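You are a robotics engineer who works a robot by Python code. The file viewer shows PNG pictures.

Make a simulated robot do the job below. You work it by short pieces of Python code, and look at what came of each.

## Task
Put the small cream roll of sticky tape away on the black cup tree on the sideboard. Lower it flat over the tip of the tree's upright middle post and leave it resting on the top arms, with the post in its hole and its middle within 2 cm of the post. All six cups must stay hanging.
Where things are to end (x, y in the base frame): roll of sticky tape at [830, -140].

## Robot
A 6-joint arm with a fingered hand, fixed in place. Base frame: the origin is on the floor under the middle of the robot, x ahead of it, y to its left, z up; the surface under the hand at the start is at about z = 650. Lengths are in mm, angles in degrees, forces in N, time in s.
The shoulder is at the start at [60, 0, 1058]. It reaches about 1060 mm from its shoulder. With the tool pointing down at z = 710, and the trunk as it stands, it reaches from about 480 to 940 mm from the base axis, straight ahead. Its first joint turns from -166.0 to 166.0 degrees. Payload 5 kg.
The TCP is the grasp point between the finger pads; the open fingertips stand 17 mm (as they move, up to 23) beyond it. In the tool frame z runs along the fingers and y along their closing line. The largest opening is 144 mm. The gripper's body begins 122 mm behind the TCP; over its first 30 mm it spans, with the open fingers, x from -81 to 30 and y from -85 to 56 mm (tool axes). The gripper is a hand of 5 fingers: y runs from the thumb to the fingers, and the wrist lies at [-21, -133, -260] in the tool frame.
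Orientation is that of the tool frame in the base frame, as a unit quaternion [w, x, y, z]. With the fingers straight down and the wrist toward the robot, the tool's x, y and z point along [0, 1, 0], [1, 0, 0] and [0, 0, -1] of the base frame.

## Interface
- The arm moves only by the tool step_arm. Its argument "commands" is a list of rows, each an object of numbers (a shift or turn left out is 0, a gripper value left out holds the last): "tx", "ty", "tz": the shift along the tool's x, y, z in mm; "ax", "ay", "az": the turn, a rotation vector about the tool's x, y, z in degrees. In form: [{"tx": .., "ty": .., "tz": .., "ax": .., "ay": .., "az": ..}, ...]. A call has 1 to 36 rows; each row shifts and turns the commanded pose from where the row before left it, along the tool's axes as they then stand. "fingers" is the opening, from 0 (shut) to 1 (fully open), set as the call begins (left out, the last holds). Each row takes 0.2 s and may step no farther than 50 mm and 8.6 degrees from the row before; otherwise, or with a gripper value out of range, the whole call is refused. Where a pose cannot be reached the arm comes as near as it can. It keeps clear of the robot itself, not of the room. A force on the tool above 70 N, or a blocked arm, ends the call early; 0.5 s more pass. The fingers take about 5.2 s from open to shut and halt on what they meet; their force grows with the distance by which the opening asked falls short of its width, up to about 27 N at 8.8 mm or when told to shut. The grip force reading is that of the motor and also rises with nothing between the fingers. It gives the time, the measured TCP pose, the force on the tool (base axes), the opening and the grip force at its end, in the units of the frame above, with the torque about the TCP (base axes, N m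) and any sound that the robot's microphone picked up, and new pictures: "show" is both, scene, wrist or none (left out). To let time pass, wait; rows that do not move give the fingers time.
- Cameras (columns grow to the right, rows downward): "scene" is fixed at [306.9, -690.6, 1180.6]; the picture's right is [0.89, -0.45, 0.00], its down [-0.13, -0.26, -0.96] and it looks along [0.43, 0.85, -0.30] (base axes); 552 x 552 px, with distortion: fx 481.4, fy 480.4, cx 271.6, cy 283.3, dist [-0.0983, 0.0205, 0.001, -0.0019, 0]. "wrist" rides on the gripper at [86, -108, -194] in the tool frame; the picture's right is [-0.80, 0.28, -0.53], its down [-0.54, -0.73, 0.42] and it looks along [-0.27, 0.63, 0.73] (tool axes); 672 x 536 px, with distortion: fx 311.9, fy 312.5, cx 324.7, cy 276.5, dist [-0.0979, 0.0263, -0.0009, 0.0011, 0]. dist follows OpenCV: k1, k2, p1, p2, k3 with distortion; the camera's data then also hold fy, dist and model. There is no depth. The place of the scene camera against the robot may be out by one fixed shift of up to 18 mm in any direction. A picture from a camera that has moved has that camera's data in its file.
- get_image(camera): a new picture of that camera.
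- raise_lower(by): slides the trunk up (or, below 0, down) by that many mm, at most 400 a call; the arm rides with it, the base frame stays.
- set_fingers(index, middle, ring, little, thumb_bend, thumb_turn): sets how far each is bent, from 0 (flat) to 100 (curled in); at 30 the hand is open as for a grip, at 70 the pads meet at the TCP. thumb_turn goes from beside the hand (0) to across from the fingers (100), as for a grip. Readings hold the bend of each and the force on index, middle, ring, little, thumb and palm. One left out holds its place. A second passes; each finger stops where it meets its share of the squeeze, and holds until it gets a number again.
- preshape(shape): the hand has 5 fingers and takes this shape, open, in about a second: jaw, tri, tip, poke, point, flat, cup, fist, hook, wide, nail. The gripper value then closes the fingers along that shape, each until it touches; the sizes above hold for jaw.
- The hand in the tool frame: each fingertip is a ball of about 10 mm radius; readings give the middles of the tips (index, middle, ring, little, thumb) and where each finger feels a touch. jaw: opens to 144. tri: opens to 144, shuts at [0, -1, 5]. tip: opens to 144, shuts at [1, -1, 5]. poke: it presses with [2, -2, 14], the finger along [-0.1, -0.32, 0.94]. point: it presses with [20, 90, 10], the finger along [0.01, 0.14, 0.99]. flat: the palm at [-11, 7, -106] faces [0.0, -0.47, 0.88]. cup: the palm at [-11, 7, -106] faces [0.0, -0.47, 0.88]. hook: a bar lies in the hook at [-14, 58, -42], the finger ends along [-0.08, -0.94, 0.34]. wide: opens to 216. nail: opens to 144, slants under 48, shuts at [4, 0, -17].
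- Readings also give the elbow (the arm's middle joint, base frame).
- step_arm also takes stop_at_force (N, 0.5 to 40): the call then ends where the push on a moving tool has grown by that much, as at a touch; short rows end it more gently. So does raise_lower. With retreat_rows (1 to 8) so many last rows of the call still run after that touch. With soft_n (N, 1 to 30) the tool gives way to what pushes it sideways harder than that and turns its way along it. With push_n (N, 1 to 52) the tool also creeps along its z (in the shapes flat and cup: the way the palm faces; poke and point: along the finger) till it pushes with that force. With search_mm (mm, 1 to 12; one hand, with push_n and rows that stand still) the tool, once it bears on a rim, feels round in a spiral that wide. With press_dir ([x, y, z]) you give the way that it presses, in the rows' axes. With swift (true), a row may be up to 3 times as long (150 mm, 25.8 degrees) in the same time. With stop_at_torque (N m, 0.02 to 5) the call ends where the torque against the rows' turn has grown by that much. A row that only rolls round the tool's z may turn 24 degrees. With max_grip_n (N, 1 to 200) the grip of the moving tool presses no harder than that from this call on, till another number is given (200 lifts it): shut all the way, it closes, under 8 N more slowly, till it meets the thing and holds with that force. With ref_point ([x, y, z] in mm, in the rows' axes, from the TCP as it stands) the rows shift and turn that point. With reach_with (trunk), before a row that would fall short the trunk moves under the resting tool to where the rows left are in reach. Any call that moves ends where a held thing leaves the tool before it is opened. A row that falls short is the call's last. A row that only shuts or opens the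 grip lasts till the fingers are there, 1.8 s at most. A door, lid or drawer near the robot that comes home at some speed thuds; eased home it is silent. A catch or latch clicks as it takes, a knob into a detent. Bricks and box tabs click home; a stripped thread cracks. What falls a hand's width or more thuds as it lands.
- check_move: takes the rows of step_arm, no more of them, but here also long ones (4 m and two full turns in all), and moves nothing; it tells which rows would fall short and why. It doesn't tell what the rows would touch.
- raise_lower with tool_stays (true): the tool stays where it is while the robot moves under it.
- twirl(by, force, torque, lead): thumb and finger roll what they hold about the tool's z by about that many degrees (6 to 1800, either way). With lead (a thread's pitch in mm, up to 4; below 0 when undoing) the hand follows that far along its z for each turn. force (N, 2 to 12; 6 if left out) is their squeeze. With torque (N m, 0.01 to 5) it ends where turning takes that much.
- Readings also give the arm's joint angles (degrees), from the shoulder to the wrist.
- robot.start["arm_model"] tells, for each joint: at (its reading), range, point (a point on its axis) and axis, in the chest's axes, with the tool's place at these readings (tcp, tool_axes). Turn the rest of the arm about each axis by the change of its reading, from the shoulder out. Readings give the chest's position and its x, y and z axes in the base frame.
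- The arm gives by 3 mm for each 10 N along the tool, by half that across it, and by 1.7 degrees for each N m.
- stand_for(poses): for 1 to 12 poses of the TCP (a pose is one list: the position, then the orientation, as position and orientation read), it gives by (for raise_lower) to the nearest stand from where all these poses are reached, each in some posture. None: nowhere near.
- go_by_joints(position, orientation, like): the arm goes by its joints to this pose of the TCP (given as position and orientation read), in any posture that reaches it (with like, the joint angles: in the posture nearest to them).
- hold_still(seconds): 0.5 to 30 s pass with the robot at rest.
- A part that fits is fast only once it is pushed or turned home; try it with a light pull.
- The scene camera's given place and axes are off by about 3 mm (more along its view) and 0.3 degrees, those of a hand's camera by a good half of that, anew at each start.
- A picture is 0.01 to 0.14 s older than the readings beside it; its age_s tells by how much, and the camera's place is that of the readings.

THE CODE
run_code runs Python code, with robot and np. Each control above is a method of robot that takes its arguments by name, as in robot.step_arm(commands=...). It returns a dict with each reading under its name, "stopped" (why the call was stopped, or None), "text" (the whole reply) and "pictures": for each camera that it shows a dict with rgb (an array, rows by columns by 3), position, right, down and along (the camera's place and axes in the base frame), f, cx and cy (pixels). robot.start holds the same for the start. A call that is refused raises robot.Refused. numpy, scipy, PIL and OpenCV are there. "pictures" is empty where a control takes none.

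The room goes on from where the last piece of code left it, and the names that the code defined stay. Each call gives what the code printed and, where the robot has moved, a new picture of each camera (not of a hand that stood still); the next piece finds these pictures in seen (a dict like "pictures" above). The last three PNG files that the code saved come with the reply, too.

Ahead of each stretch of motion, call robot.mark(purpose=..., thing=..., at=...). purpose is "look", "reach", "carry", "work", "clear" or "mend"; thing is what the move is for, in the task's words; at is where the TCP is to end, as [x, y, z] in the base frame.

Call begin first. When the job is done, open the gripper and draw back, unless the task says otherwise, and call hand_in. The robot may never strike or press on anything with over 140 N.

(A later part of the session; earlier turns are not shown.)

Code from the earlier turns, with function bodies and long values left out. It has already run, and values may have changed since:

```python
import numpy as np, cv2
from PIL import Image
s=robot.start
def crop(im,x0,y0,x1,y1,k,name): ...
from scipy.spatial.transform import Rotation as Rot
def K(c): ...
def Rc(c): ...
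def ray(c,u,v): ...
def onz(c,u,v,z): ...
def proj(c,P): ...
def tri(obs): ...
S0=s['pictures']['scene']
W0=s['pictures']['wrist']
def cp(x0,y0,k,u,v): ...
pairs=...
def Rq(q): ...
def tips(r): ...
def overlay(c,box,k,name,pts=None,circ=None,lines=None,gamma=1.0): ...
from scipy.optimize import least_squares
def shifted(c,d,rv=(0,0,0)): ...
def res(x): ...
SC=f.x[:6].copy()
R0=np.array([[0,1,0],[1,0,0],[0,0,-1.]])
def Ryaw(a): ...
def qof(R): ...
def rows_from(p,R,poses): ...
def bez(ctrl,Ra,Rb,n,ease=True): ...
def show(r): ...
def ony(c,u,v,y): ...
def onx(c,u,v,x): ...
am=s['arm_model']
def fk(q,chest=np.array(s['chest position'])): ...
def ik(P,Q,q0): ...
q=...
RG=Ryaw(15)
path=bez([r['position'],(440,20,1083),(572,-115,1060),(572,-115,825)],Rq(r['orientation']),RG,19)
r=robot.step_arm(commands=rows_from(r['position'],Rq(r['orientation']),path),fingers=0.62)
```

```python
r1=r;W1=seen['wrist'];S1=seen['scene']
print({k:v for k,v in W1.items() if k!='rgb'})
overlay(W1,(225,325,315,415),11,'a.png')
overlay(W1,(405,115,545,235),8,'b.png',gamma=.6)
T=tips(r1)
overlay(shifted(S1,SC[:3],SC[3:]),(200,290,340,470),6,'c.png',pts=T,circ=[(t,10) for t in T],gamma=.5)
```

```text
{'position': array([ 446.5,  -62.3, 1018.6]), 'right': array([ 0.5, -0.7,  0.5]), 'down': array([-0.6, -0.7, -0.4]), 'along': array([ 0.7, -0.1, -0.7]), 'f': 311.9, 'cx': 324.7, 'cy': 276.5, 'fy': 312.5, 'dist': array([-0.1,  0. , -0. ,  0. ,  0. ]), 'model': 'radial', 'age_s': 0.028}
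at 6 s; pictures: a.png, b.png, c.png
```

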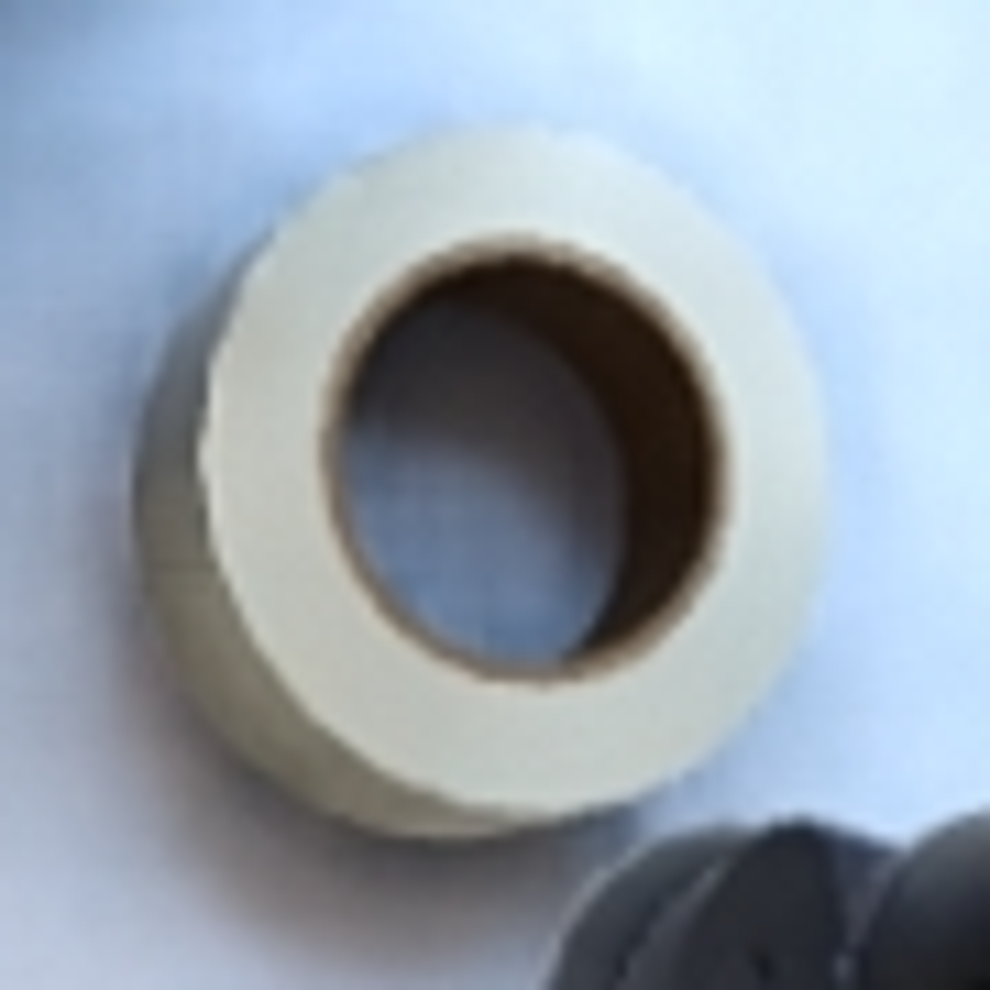

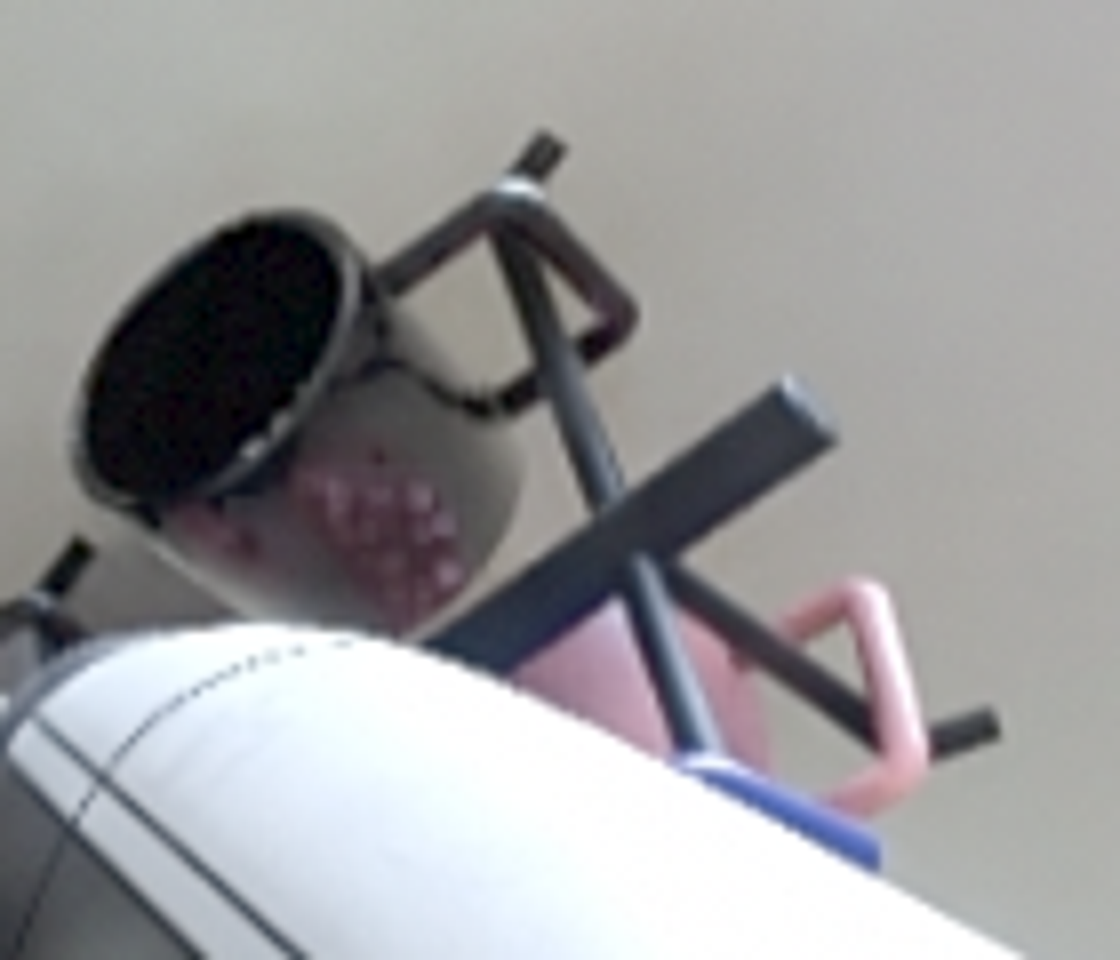

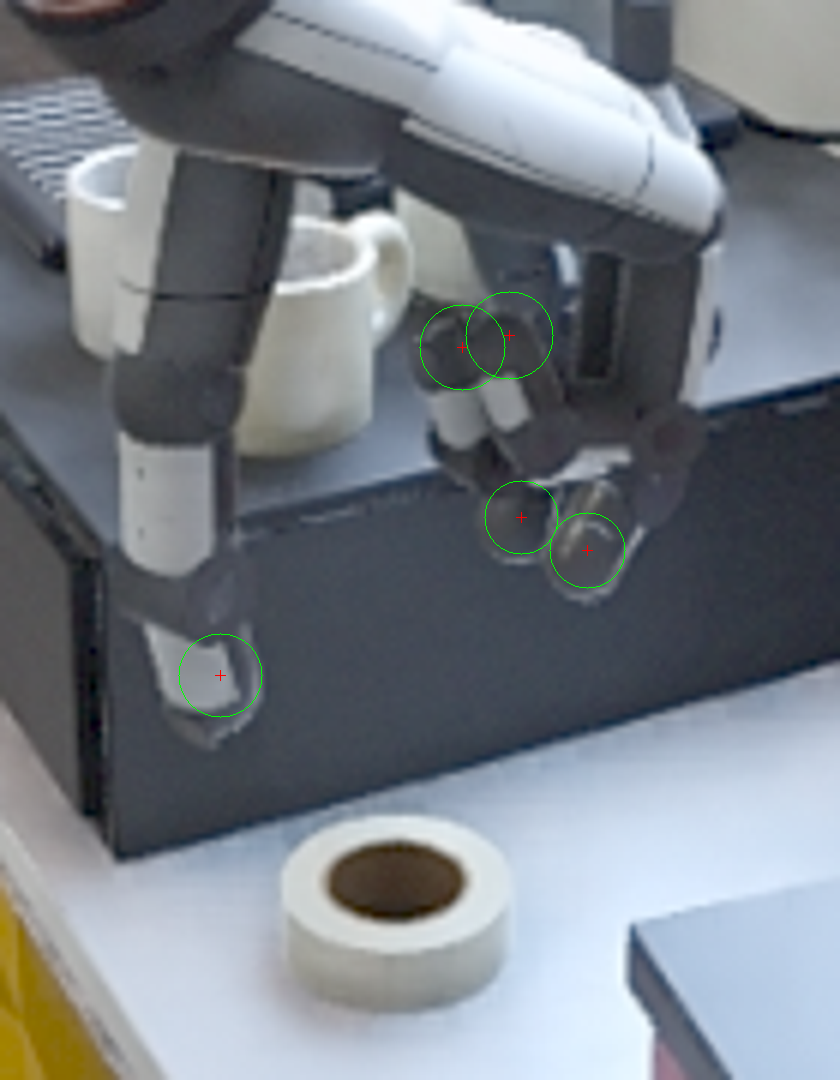

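```python
overlay(W1,(350,0,480,180),6,'a.png',gamma=.8)
overlay(S0,(295,230,425,310),8,'b.png',gamma=.7)
overlay(W1,(150,300,240,390),8,'c.png',gamma=.5)
```

```text
at 6 s; pictures: a.png, b.png, c.png
```

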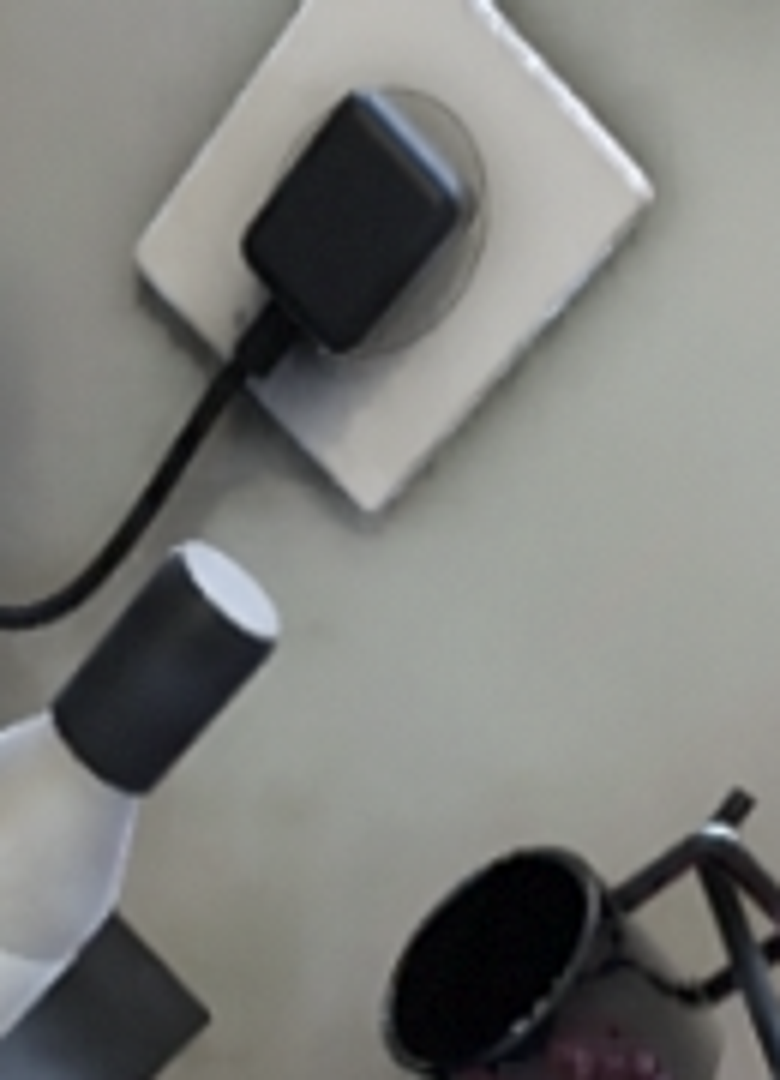

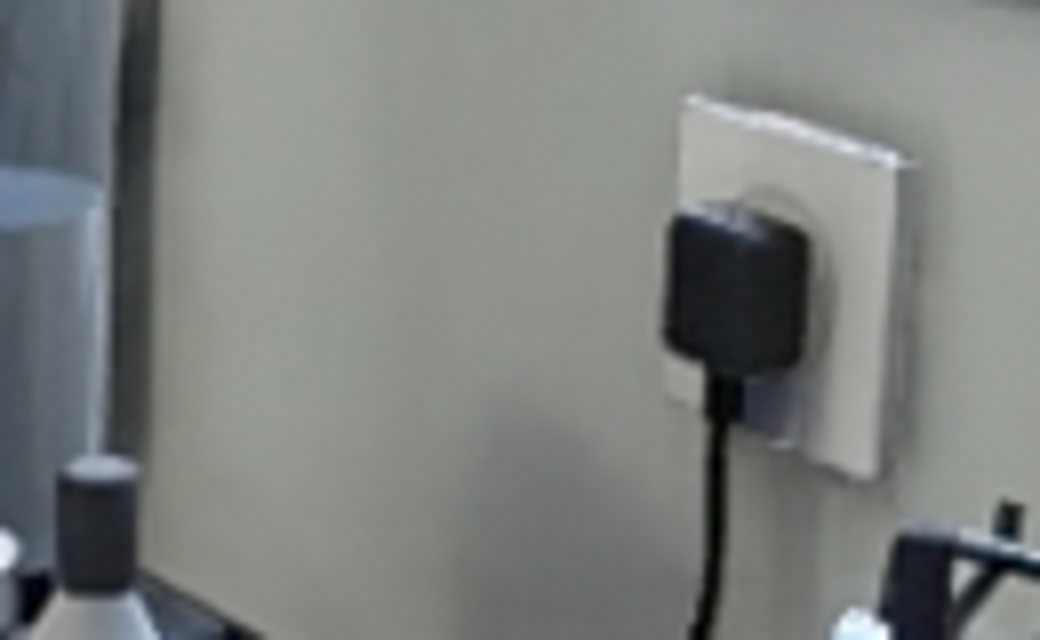

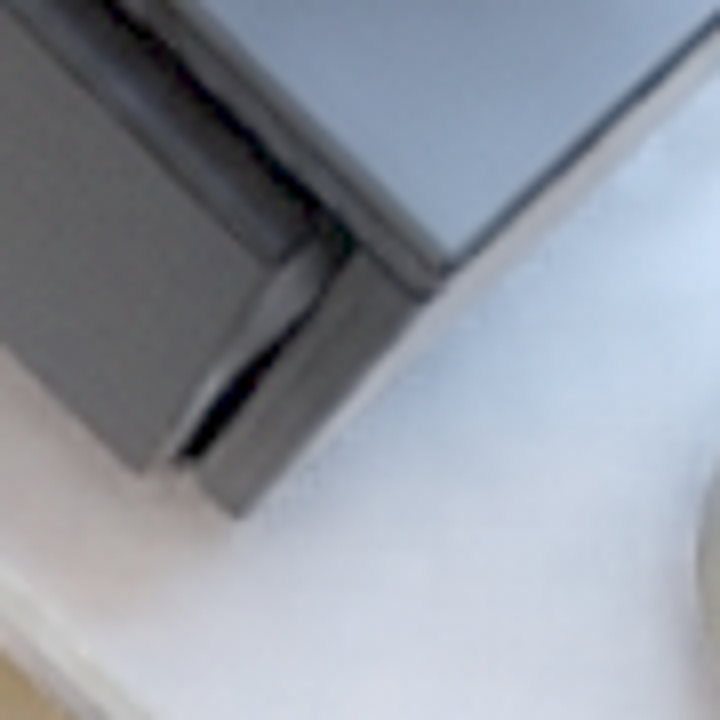

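```python
cams={'S':S0,'W0':W0,'W1':W1}
obs={k:{'S':a,'W0':b} for k,(a,b) in pairs.items()}
obs['drawer TR']['W1']=cp(150,300,8,446,272)
obs['drawer BR']={'S':cp(200,290,6,118,860),'W1':cp(150,300,8,240,521)}
obs['tape']={'S':cp(230,410,12,433,323),'W1':cp(225,325,11,528,460)}
obs['post']={'S':cp(375,280,11,395,187),'W1':cp(405,115,8,808,408)}
obs['black tip']={'S':cp(375,280,11,512,147),'W1':cp(405,115,8,553,140)}
obs['pink tip']={'S':cp(375,280,11,948,383),'W1':cp(405,115,8,995,722)}
obs['sock TR']={'S':cp(295,230,8,897,168),'W1':cp(350,0,6,650,202)}
obs['sock BR']={'S':cp(295,230,8,875,480),'W1':cp(350,0,6,370,514)}
obs['sock BL']={'S':cp(295,230,8,664,393),'W1':cp(350,0,6,133,260)}
obs['bottle']={'S':cp(295,230,8,99,468),'W1':cp(350,0,6,229,590)}
known=[('S',tips(s)[4],cp(60,120,7,196,528),1.5),('S',tips(r1)[1],cp(200,290,6,587,556),1.2),('S',tips(r1)[4],cp(200,290,6,214,682),1.5),('S',tips(r1)[0],cp(200,290,6,520,521),1.2)]
def camfix(name,x,c=None):
    c=cams[name] if c is None else c
    if name[0]=='S': return shifted(c,x[:3],x[3:6])
    R=Rc(c).T
    return shifted(c,R@x[6:9],R@x[9:12])
def bundle():
    names=list(obs)
    x0=np.r_[SC,np.zeros(6)]
    P0=[tri([(camfix(c,x0),*uv) for c,uv in obs[n].items()])[0] for n in names]
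    def res(x):
        C={c:camfix(c,x) for c in cams};r=[]
        for i,n in enumerate(names):
            for c,uv in obs[n].items(): r+=list((proj(C[c],x[12+3*i:15+3*i])[0]-uv)/.5)
        for c,P,uv,sg in known: r+=list((proj(C[c],P)[0]-uv)/sg)
        return np.array(r+list(x[:3]/10)+list(x[3:6]/.25)+list(x[6:9]/1.5)+list(x[9:12]/.17))
    f=least_squares(res,np.r_[x0,np.ravel(P0)],loss='soft_l1')
    print(np.round(f.x[:12],2).tolist(),'rms',np.sqrt(np.mean(f.fun**2)),'max',np.abs(f.fun).max())
    return f.x[:12],{n:f.x[12+3*i:15+3*i] for i,n in enumerate(names)}
X,PT=bundle()
for n,P in PT.items():print(n,P)
Sx=camfix('S',X);W1x=camfix('W1',X)
def circle(C,rad,R=np.eye(3)):
    a=np.linspace(0,2*np.pi,60);return np.array(C)+rad*np.c_[np.cos(a),np.sin(a),0*a]@R.T
t=PT['tape'];H=21
L=[circle(t,29),circle(t,17),circle(t-[0,0,H],29),circle(t-[0,0,H],17)]
overlay(W1x,(225,325,315,415),9,'a.png',lines=L)
overlay(Sx,(230,410,310,475),11,'b.png',lines=L)
p=PT['post']
print('junction',onx(W1x,*cp(405,115,8,632,535),p[0]))
overlay(W1x,(405,115,545,235),8,'c.png',gamma=.6,lines=[circle(p,6),circle(p-[0,0,30],29),circle(p-[0,0,30],6)])
```

```text
[-9.35, 2.25, 3.26, -0.0, 0.07, 0.08, -0.48, -0.0, -0.52, 0.07, 0.02, -0.03] rms 0.3908401596800068 max 1.9680288918643782
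sb corner [501.4 290.9 717.6]
drawer TL [522.7 281.  817.1]
drawer TR [521.9 -52.1 815.2]
drawer BR [520.7 -52.2 720.8]
lid FL [ 560.8 -254.6  817.1]
lid BL [ 658.2 -268.1  818.2]
lid FR [ 542.8 -375.7  817.3]
lid BR [ 639.6 -389.9  818.7]
mag FL [ 536.6 -259.7  721.8]
tape [ 574.  -115.3  736.8]
post [ 821.7 -140.   936.7]
black tip [888.6 -95.6 919.3]
pink tip [ 866.7 -206.6  919.6]
sock TR [941.9   7.2 968.1]
sock BR [944.9   9.1 886.6]
sock BL [941.9  89.9 887.4]
bottle [700.3 -18.4 933.1]
junction [ 821.7 -139.9  909.5]
at 6 s; pictures: a.png, b.png, c.png
```

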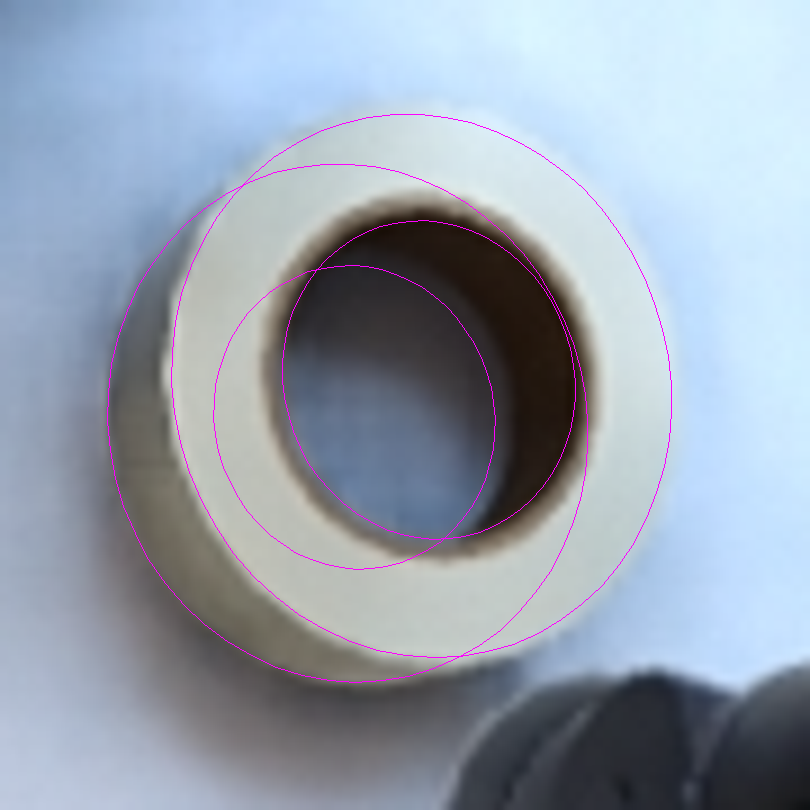

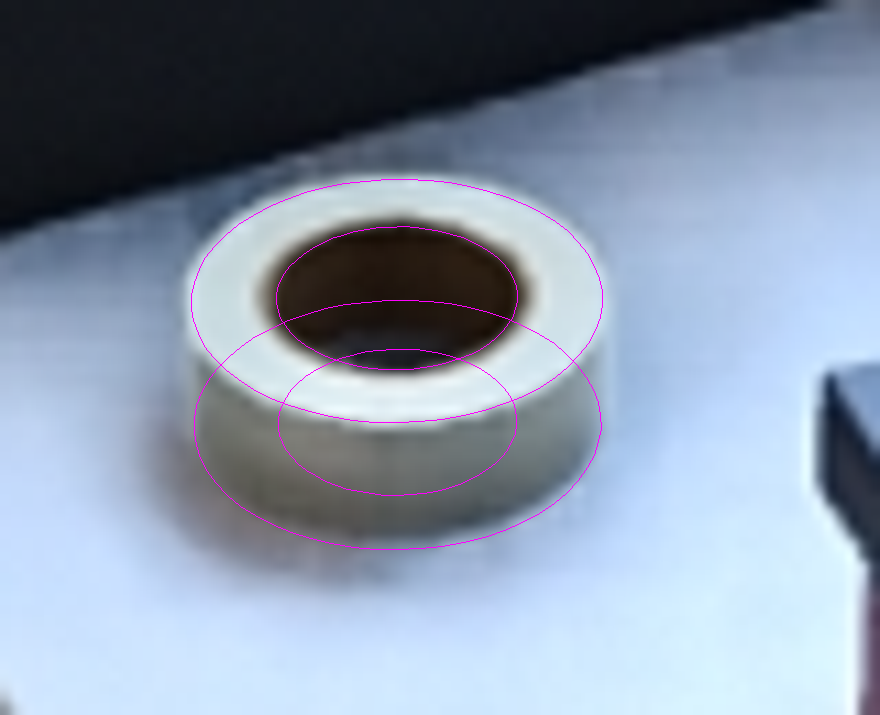

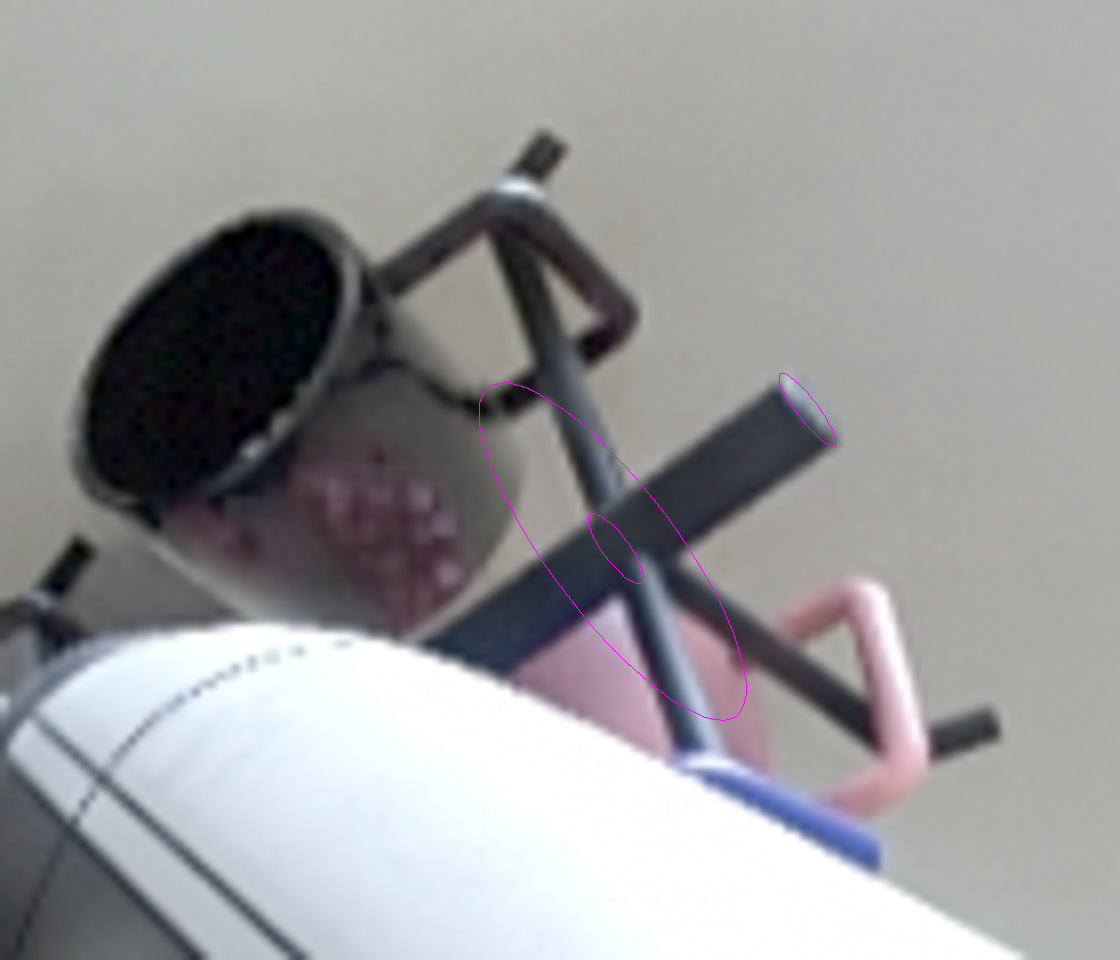

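```python
robot.mark(purpose="reach",thing="roll of sticky tape",at=[573.6,-115.2,737])
p0=np.array(r['position']);Ra=Rq(r['orientation'])
path=bez([p0,(573.6,-115.2,737)],Ra,RG,7)
r=robot.step_arm(commands=rows_from(p0,Ra,path),show='both');show(r)
r2=r
if r['stopped'] is None and np.linalg.norm(r['wrist_force'])<3 and abs(r['position'][2]-737)<2:
    r=robot.step_arm(commands=[{}],fingers=0,max_grip_n=9);show(r)
```

```text
time_s: 7.6
position: [575.1, -115.2, 739.1]
orientation: [0.001, 0.61, 0.792, 0.0]
wrist_force: [0.7, 0.0, 0.3]
ft_torque: [-0.02, -0.01, 0.02]
opening: 89.6
finger_force: 0.1
shape: tri
bend: [45.0, 45.0, 95.0, 96.0, 45.0, 99.0]
finger forces: [0.1, 0.0, 0.1, 0.0, 0.0, 0.1]
fingertips: [[11.5, 54.3, 6.1], [-12.9, 54.3, 6.2], [-34.9, -10.3, -79.1], [-51.5, -11.5, -88.0], [0.3, -55.4, 5.0]]
joint angles: [23.5, 29.1, 0.0, 124.3, 93.7, 25.8, -139.8]
elbow: [252.0, -82.4, 1346.2]
joints allow a turn about the tool's z of: [10.0, -90.0]
trunk travel left (down, up): [-467.0, 123.0]
chest position: [1.0, -0.1, 1059.0]
chest axes: [[1.0, 0.0, -0.001], [0.0, 1.0, 0.0001], [0.001, -0.0001, 1.0]]
at 8 s; pictures: scene, wrist
```

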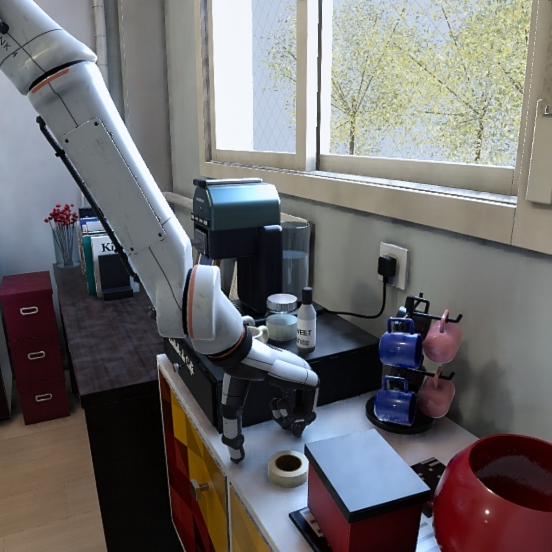

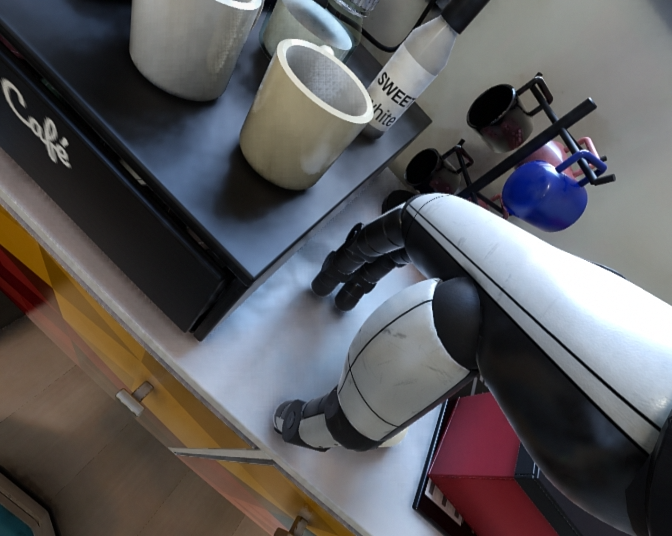

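```python
W2=seen['wrist'];S2=seen['scene']
S2b=robot.get_image(camera='scene')['pictures']['scene']
S2x=camfix('S',X,S2b);W2x=camfix('W',X,W2)
im=np.hstack([c['rgb'][400:510,210:340] for c in (r2['pictures']['scene'],S2,S2b)])
Image.fromarray(im).resize((im.shape[1]*4,im.shape[0]*4),Image.BICUBIC).save('a.png')
overlay(S2x,(250,430,330,500),12,'b.png')
overlay(W2x,(330,370,560,536),5,'c.png')
```

```text
at 8 s; pictures: a.png, b.png, c.png
```

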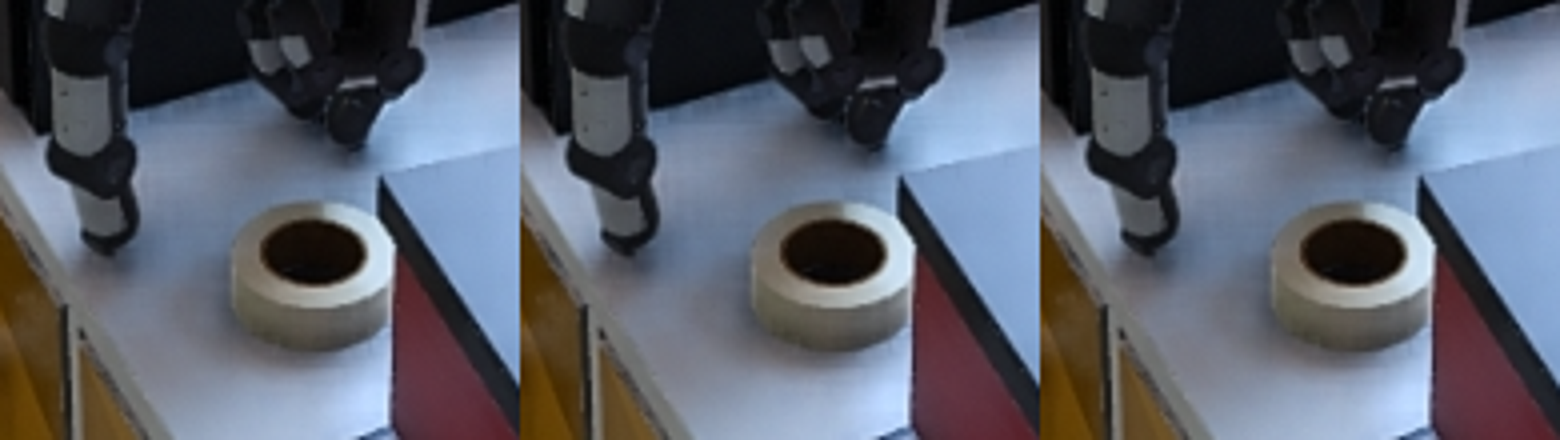

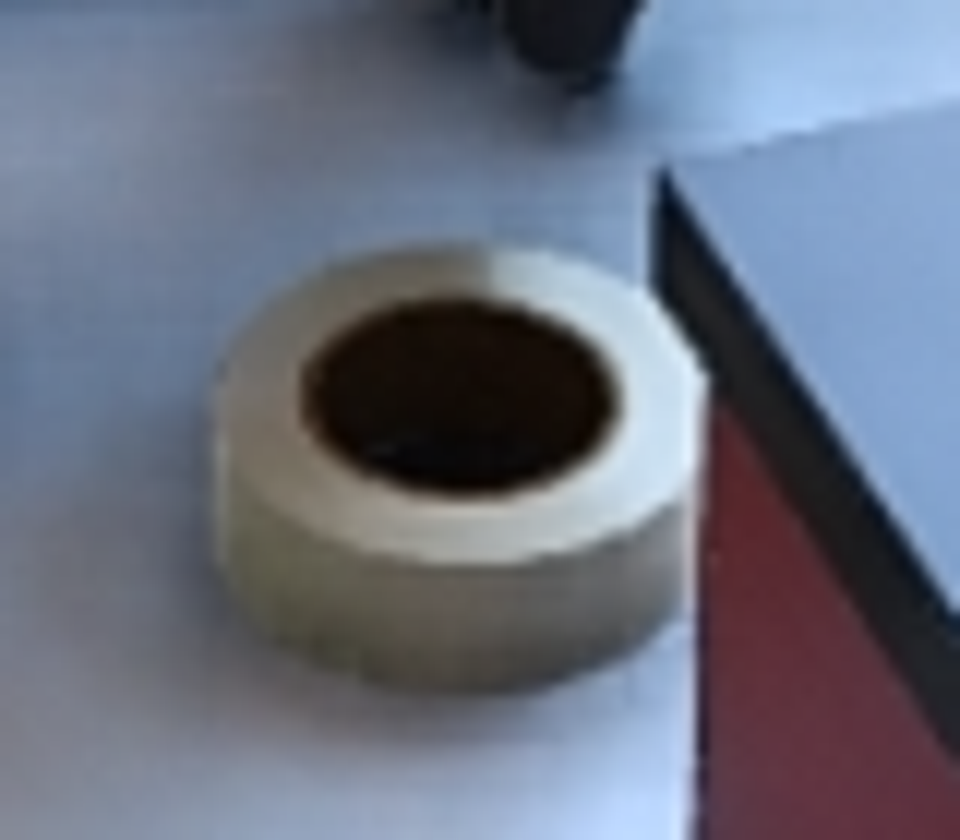

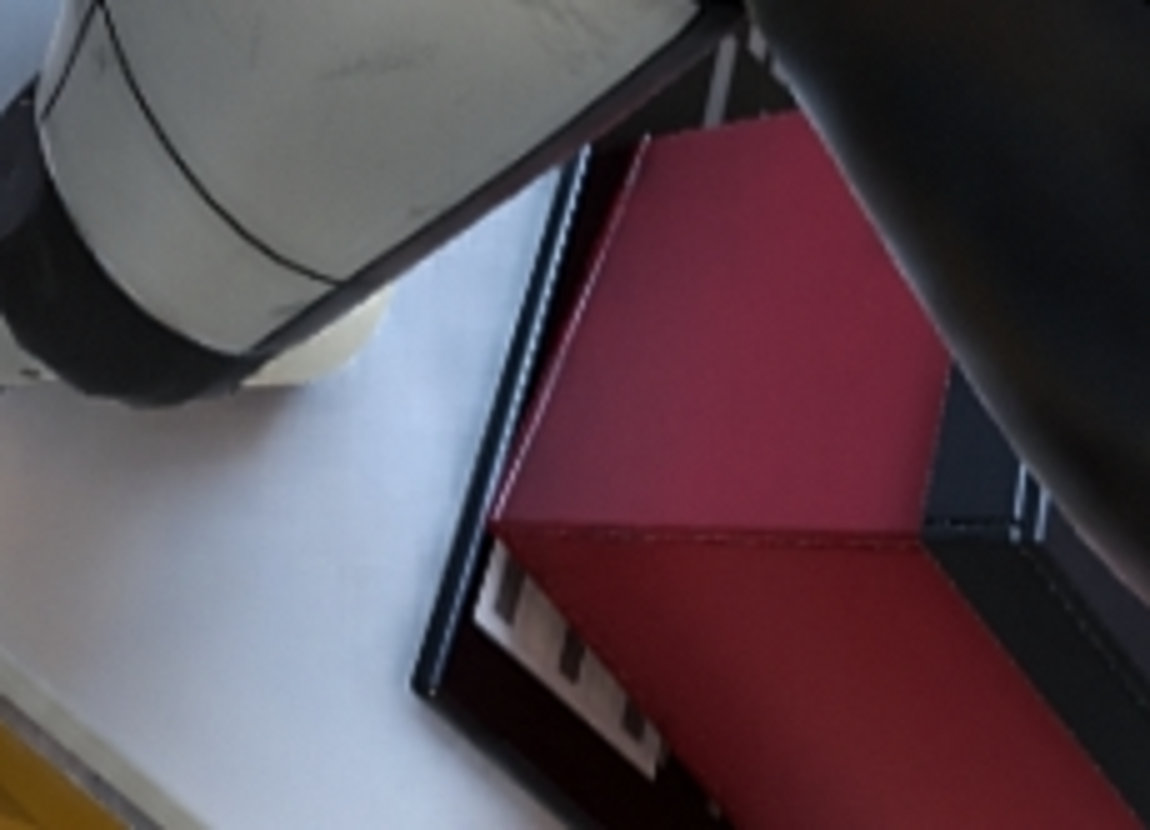

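```python
t2=onz(S2x,*cp(250,430,12,461,395),736.8);print(t2)
L=[circle(t2,30),circle(t2,18.5),circle(t2-[0,0,19],30)]
overlay(S2x,(250,430,330,500),10,'a.png',lines=L)
overlay(W2x,(300,360,460,480),6,'b.png',lines=L)
T=tips(r2)
overlay(S2x,(210,350,340,490),7,'c.png',circ=[(t,10) for t in T],gamma=.55)
print(onz(W2x,*cp(330,370,5,1012,540),817.3),onz(W2x,*cp(330,370,5,492,524),723))
print(robot.check_move(commands=rows_from(r2['position'],Rq(r2['orientation']),[(np.array([t2[0],t2[1],737]),Ryaw(22))]))['text'])
```

```text
[ 575.  -186.4  736.8]
[ 559.4 -255.   817.3] [ 565.4 -265.8  723. ]
every row is in reach
fingertips at the last pose, as now bent (base frame): [[619.0, -155.0, 730.0], [629.0, -178.0, 730.0], [577.0, -223.0, 815.0], [583.0, -239.0, 823.0], [522.0, -207.0, 730.0]]
at 8 s; pictures: scene, wrist, a.png, b.png, c.png
```

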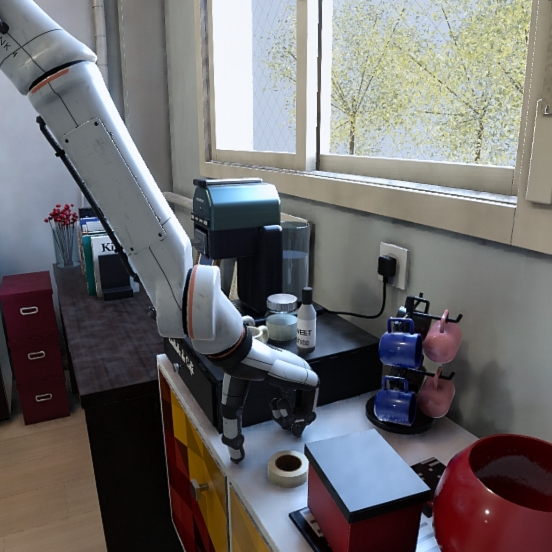

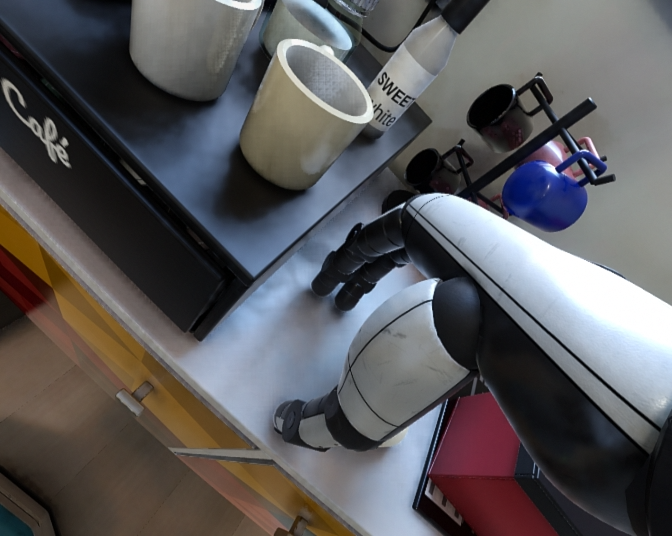

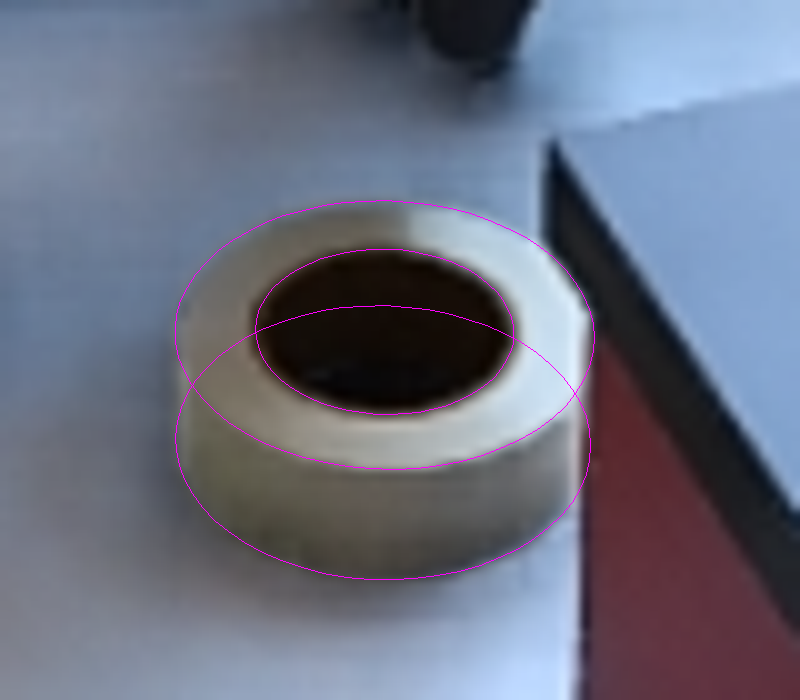

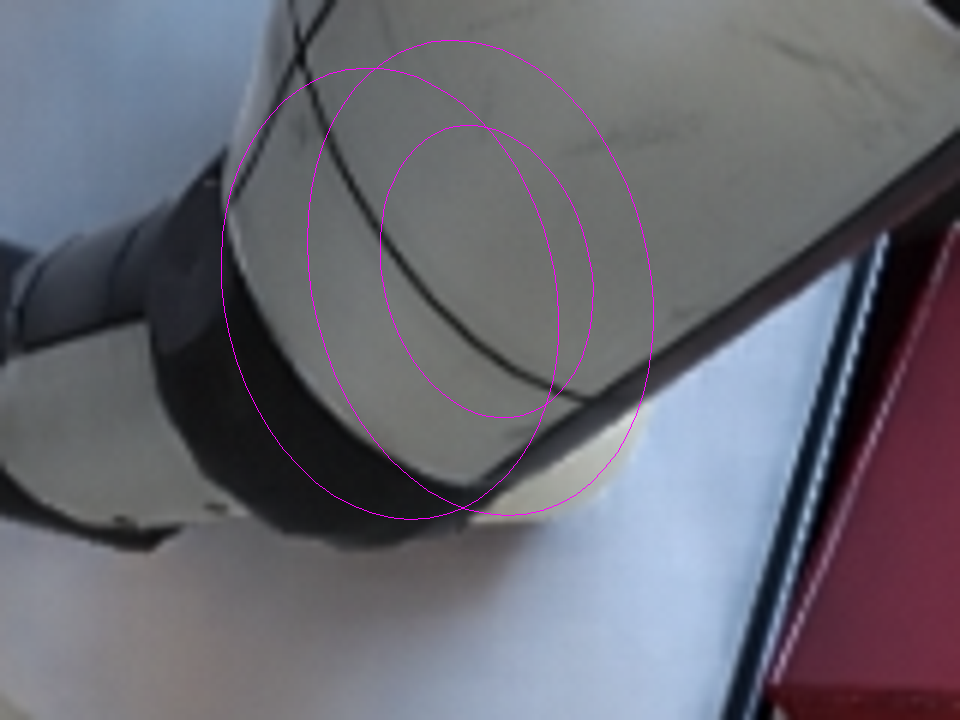

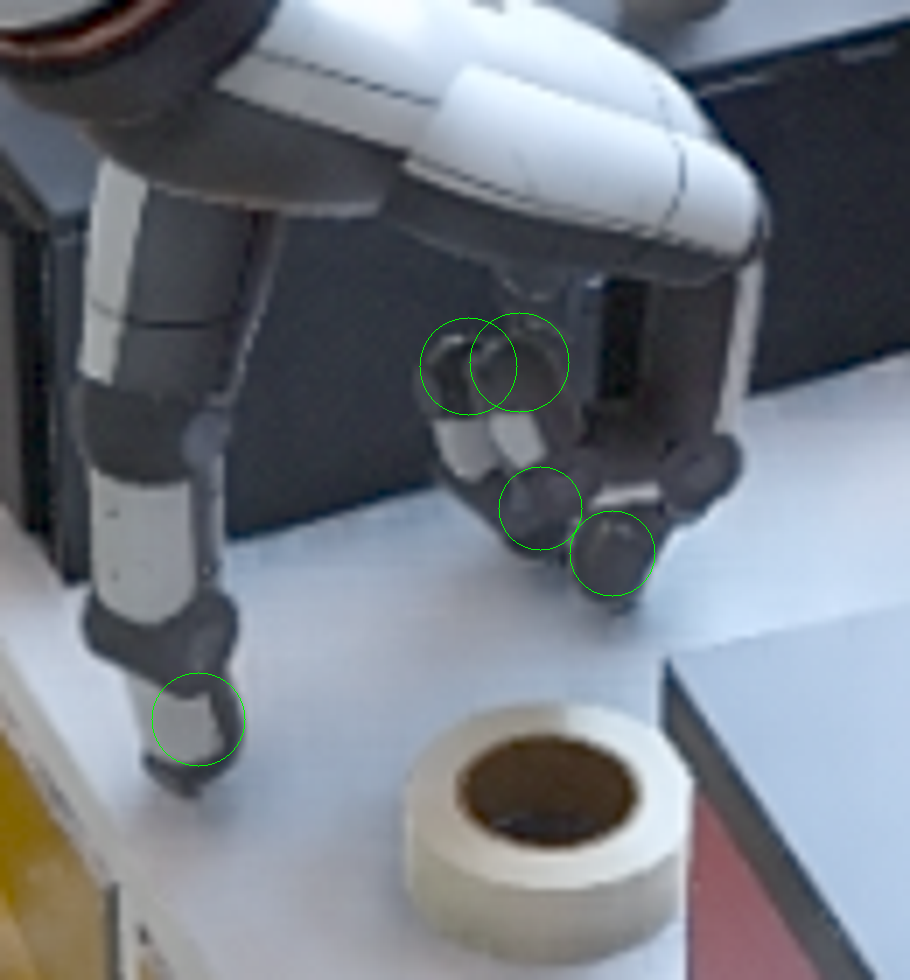

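```python
RG=Ryaw(25)
robot.mark(purpose="mend",thing="roll of sticky tape",at=[575,-186,737])
p0=np.array(r['position']);Ra=Rq(r['orientation'])
path=bez([p0,(574.5,-150,747),(574.5,-186,737.3)],Ra,RG,7)
r=robot.step_arm(commands=rows_from(p0,Ra,path),show='both');show(r)
r3=r;W3=r['pictures']['wrist'];W3x=camfix('W',X,W3)
L=[circle(t2,30),circle(t2,18.5),circle(t2-[0,0,19],30)]
overlay(W3x,(240,240,420,470),4,'a.png',lines=L)
```

```text
time_s: 9.5
position: [573.4, -185.6, 736.6]
orientation: [0.0, 0.537, 0.844, 0.003]
wrist_force: [-0.5, 0.5, 3.0]
ft_torque: [-0.03, 0.0, -0.02]
opening: 89.7
finger_force: 0.0
shape: tri
bend: [45.0, 45.0, 95.0, 96.0, 45.0, 99.0]
finger forces: [0.0, 1.2, 0.0, 0.0, 1.4, 0.0]
fingertips: [[11.5, 54.3, 6.1], [-13.3, 54.8, 6.0], [-34.9, -10.3, -79.1], [-51.5, -11.5, -88.0], [0.8, -55.9, 5.3]]
touch: [-, [-18.3, 54.5, 16.9], -, -, [6.1, -61.8, 17.2]]
joint angles: [33.3, 34.5, 0.0, 114.3, 64.9, 37.7, -133.8]
elbow: [252.5, -128.2, 1326.7]
joints allow a turn about the tool's z of: [30.0, -70.0]
trunk travel left (down, up): [-467.0, 123.0]
chest position: [1.0, -0.3, 1059.0]
chest axes: [[1.0, 0.0001, -0.0009], [-0.0001, 1.0, 0.0003], [0.0009, -0.0003, 1.0]]
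at 9 s; pictures: scene, wrist, a.png
```

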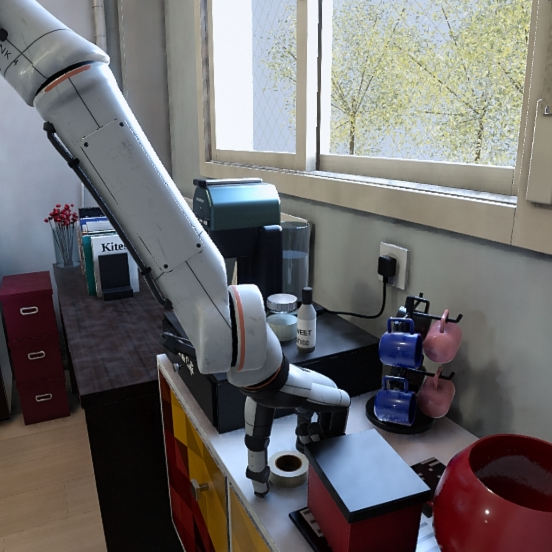

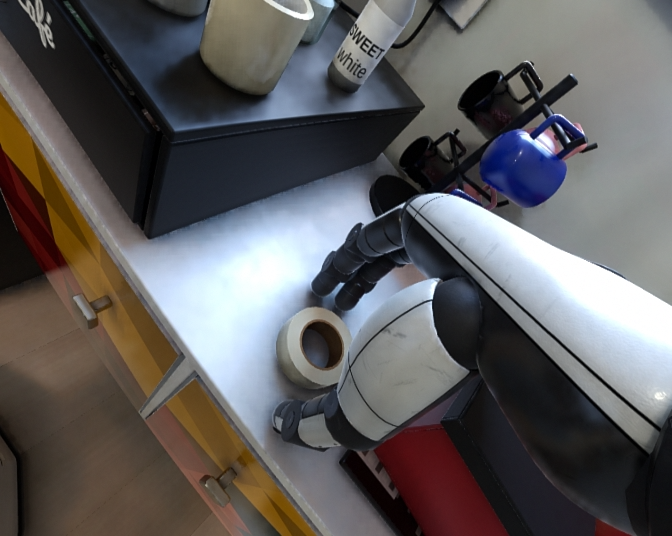

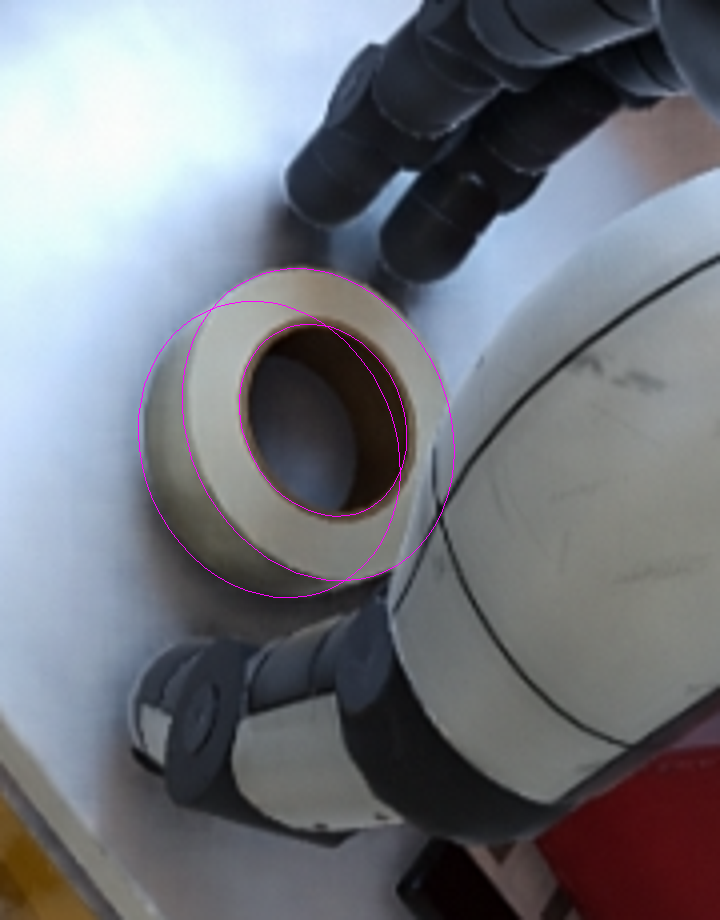

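```python
robot.mark(purpose="reach",thing="roll of sticky tape",at=[574.5,-186,738.5])
r=robot.step_arm(commands=[dict(tx=-0.8,ty=0.8,tz=-2.0),{},{},{},{},{},{},{}],fingers=0,max_grip_n=9,show='both');show(r)
r4=r;W4x=camfix('W',X,r['pictures']['wrist'])
overlay(W4x,(240,240,420,470),4,'a.png',lines=L)
overlay(camfix('S',X,r['pictures']['scene']),(230,410,340,510),8,'b.png',lines=L,gamma=.7)
```

```text
time_s: 11.6
position: [573.5, -187.8, 737.6]
orientation: [0.0, 0.537, 0.843, 0.003]
wrist_force: [-0.2, -0.1, 0.2]
mean force: [-0.02, 0.01, 0.76]
ft_torque: [0.01, 0.01, 0.04]
opening: 46.0
finger_force: 8.7
shape: tri
bend: [59.0, 60.0, 95.0, 96.0, 55.0, 100.0]
finger forces: [3.0, 1.1, 0.0, 0.1, 4.5, 0.1]
fingertips: [[12.7, 28.7, 6.3], [-12.7, 28.3, 4.2], [-34.9, -10.3, -79.1], [-51.5, -11.5, -88.0], [-0.8, -41.3, 4.1]]
touch: [[8.2, 23.5, 6.5], [-10.8, 19.5, 5.1], -, -, [-1.5, -32.9, 5.3]]
joint angles: [33.3, 34.5, 0.0, 114.2, 64.8, 37.7, -133.7]
elbow: [252.5, -128.2, 1326.7]
joints allow a turn about the tool's z of: [30.0, -70.0]
trunk travel left (down, up): [-467.0, 123.0]
chest position: [1.1, -0.4, 1059.0]
chest axes: [[1.0, 0.0, -0.001], [0.0, 1.0, 0.0004], [0.001, -0.0004, 1.0]]
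at 12 s; pictures: scene, wrist, a.png, b.png
```

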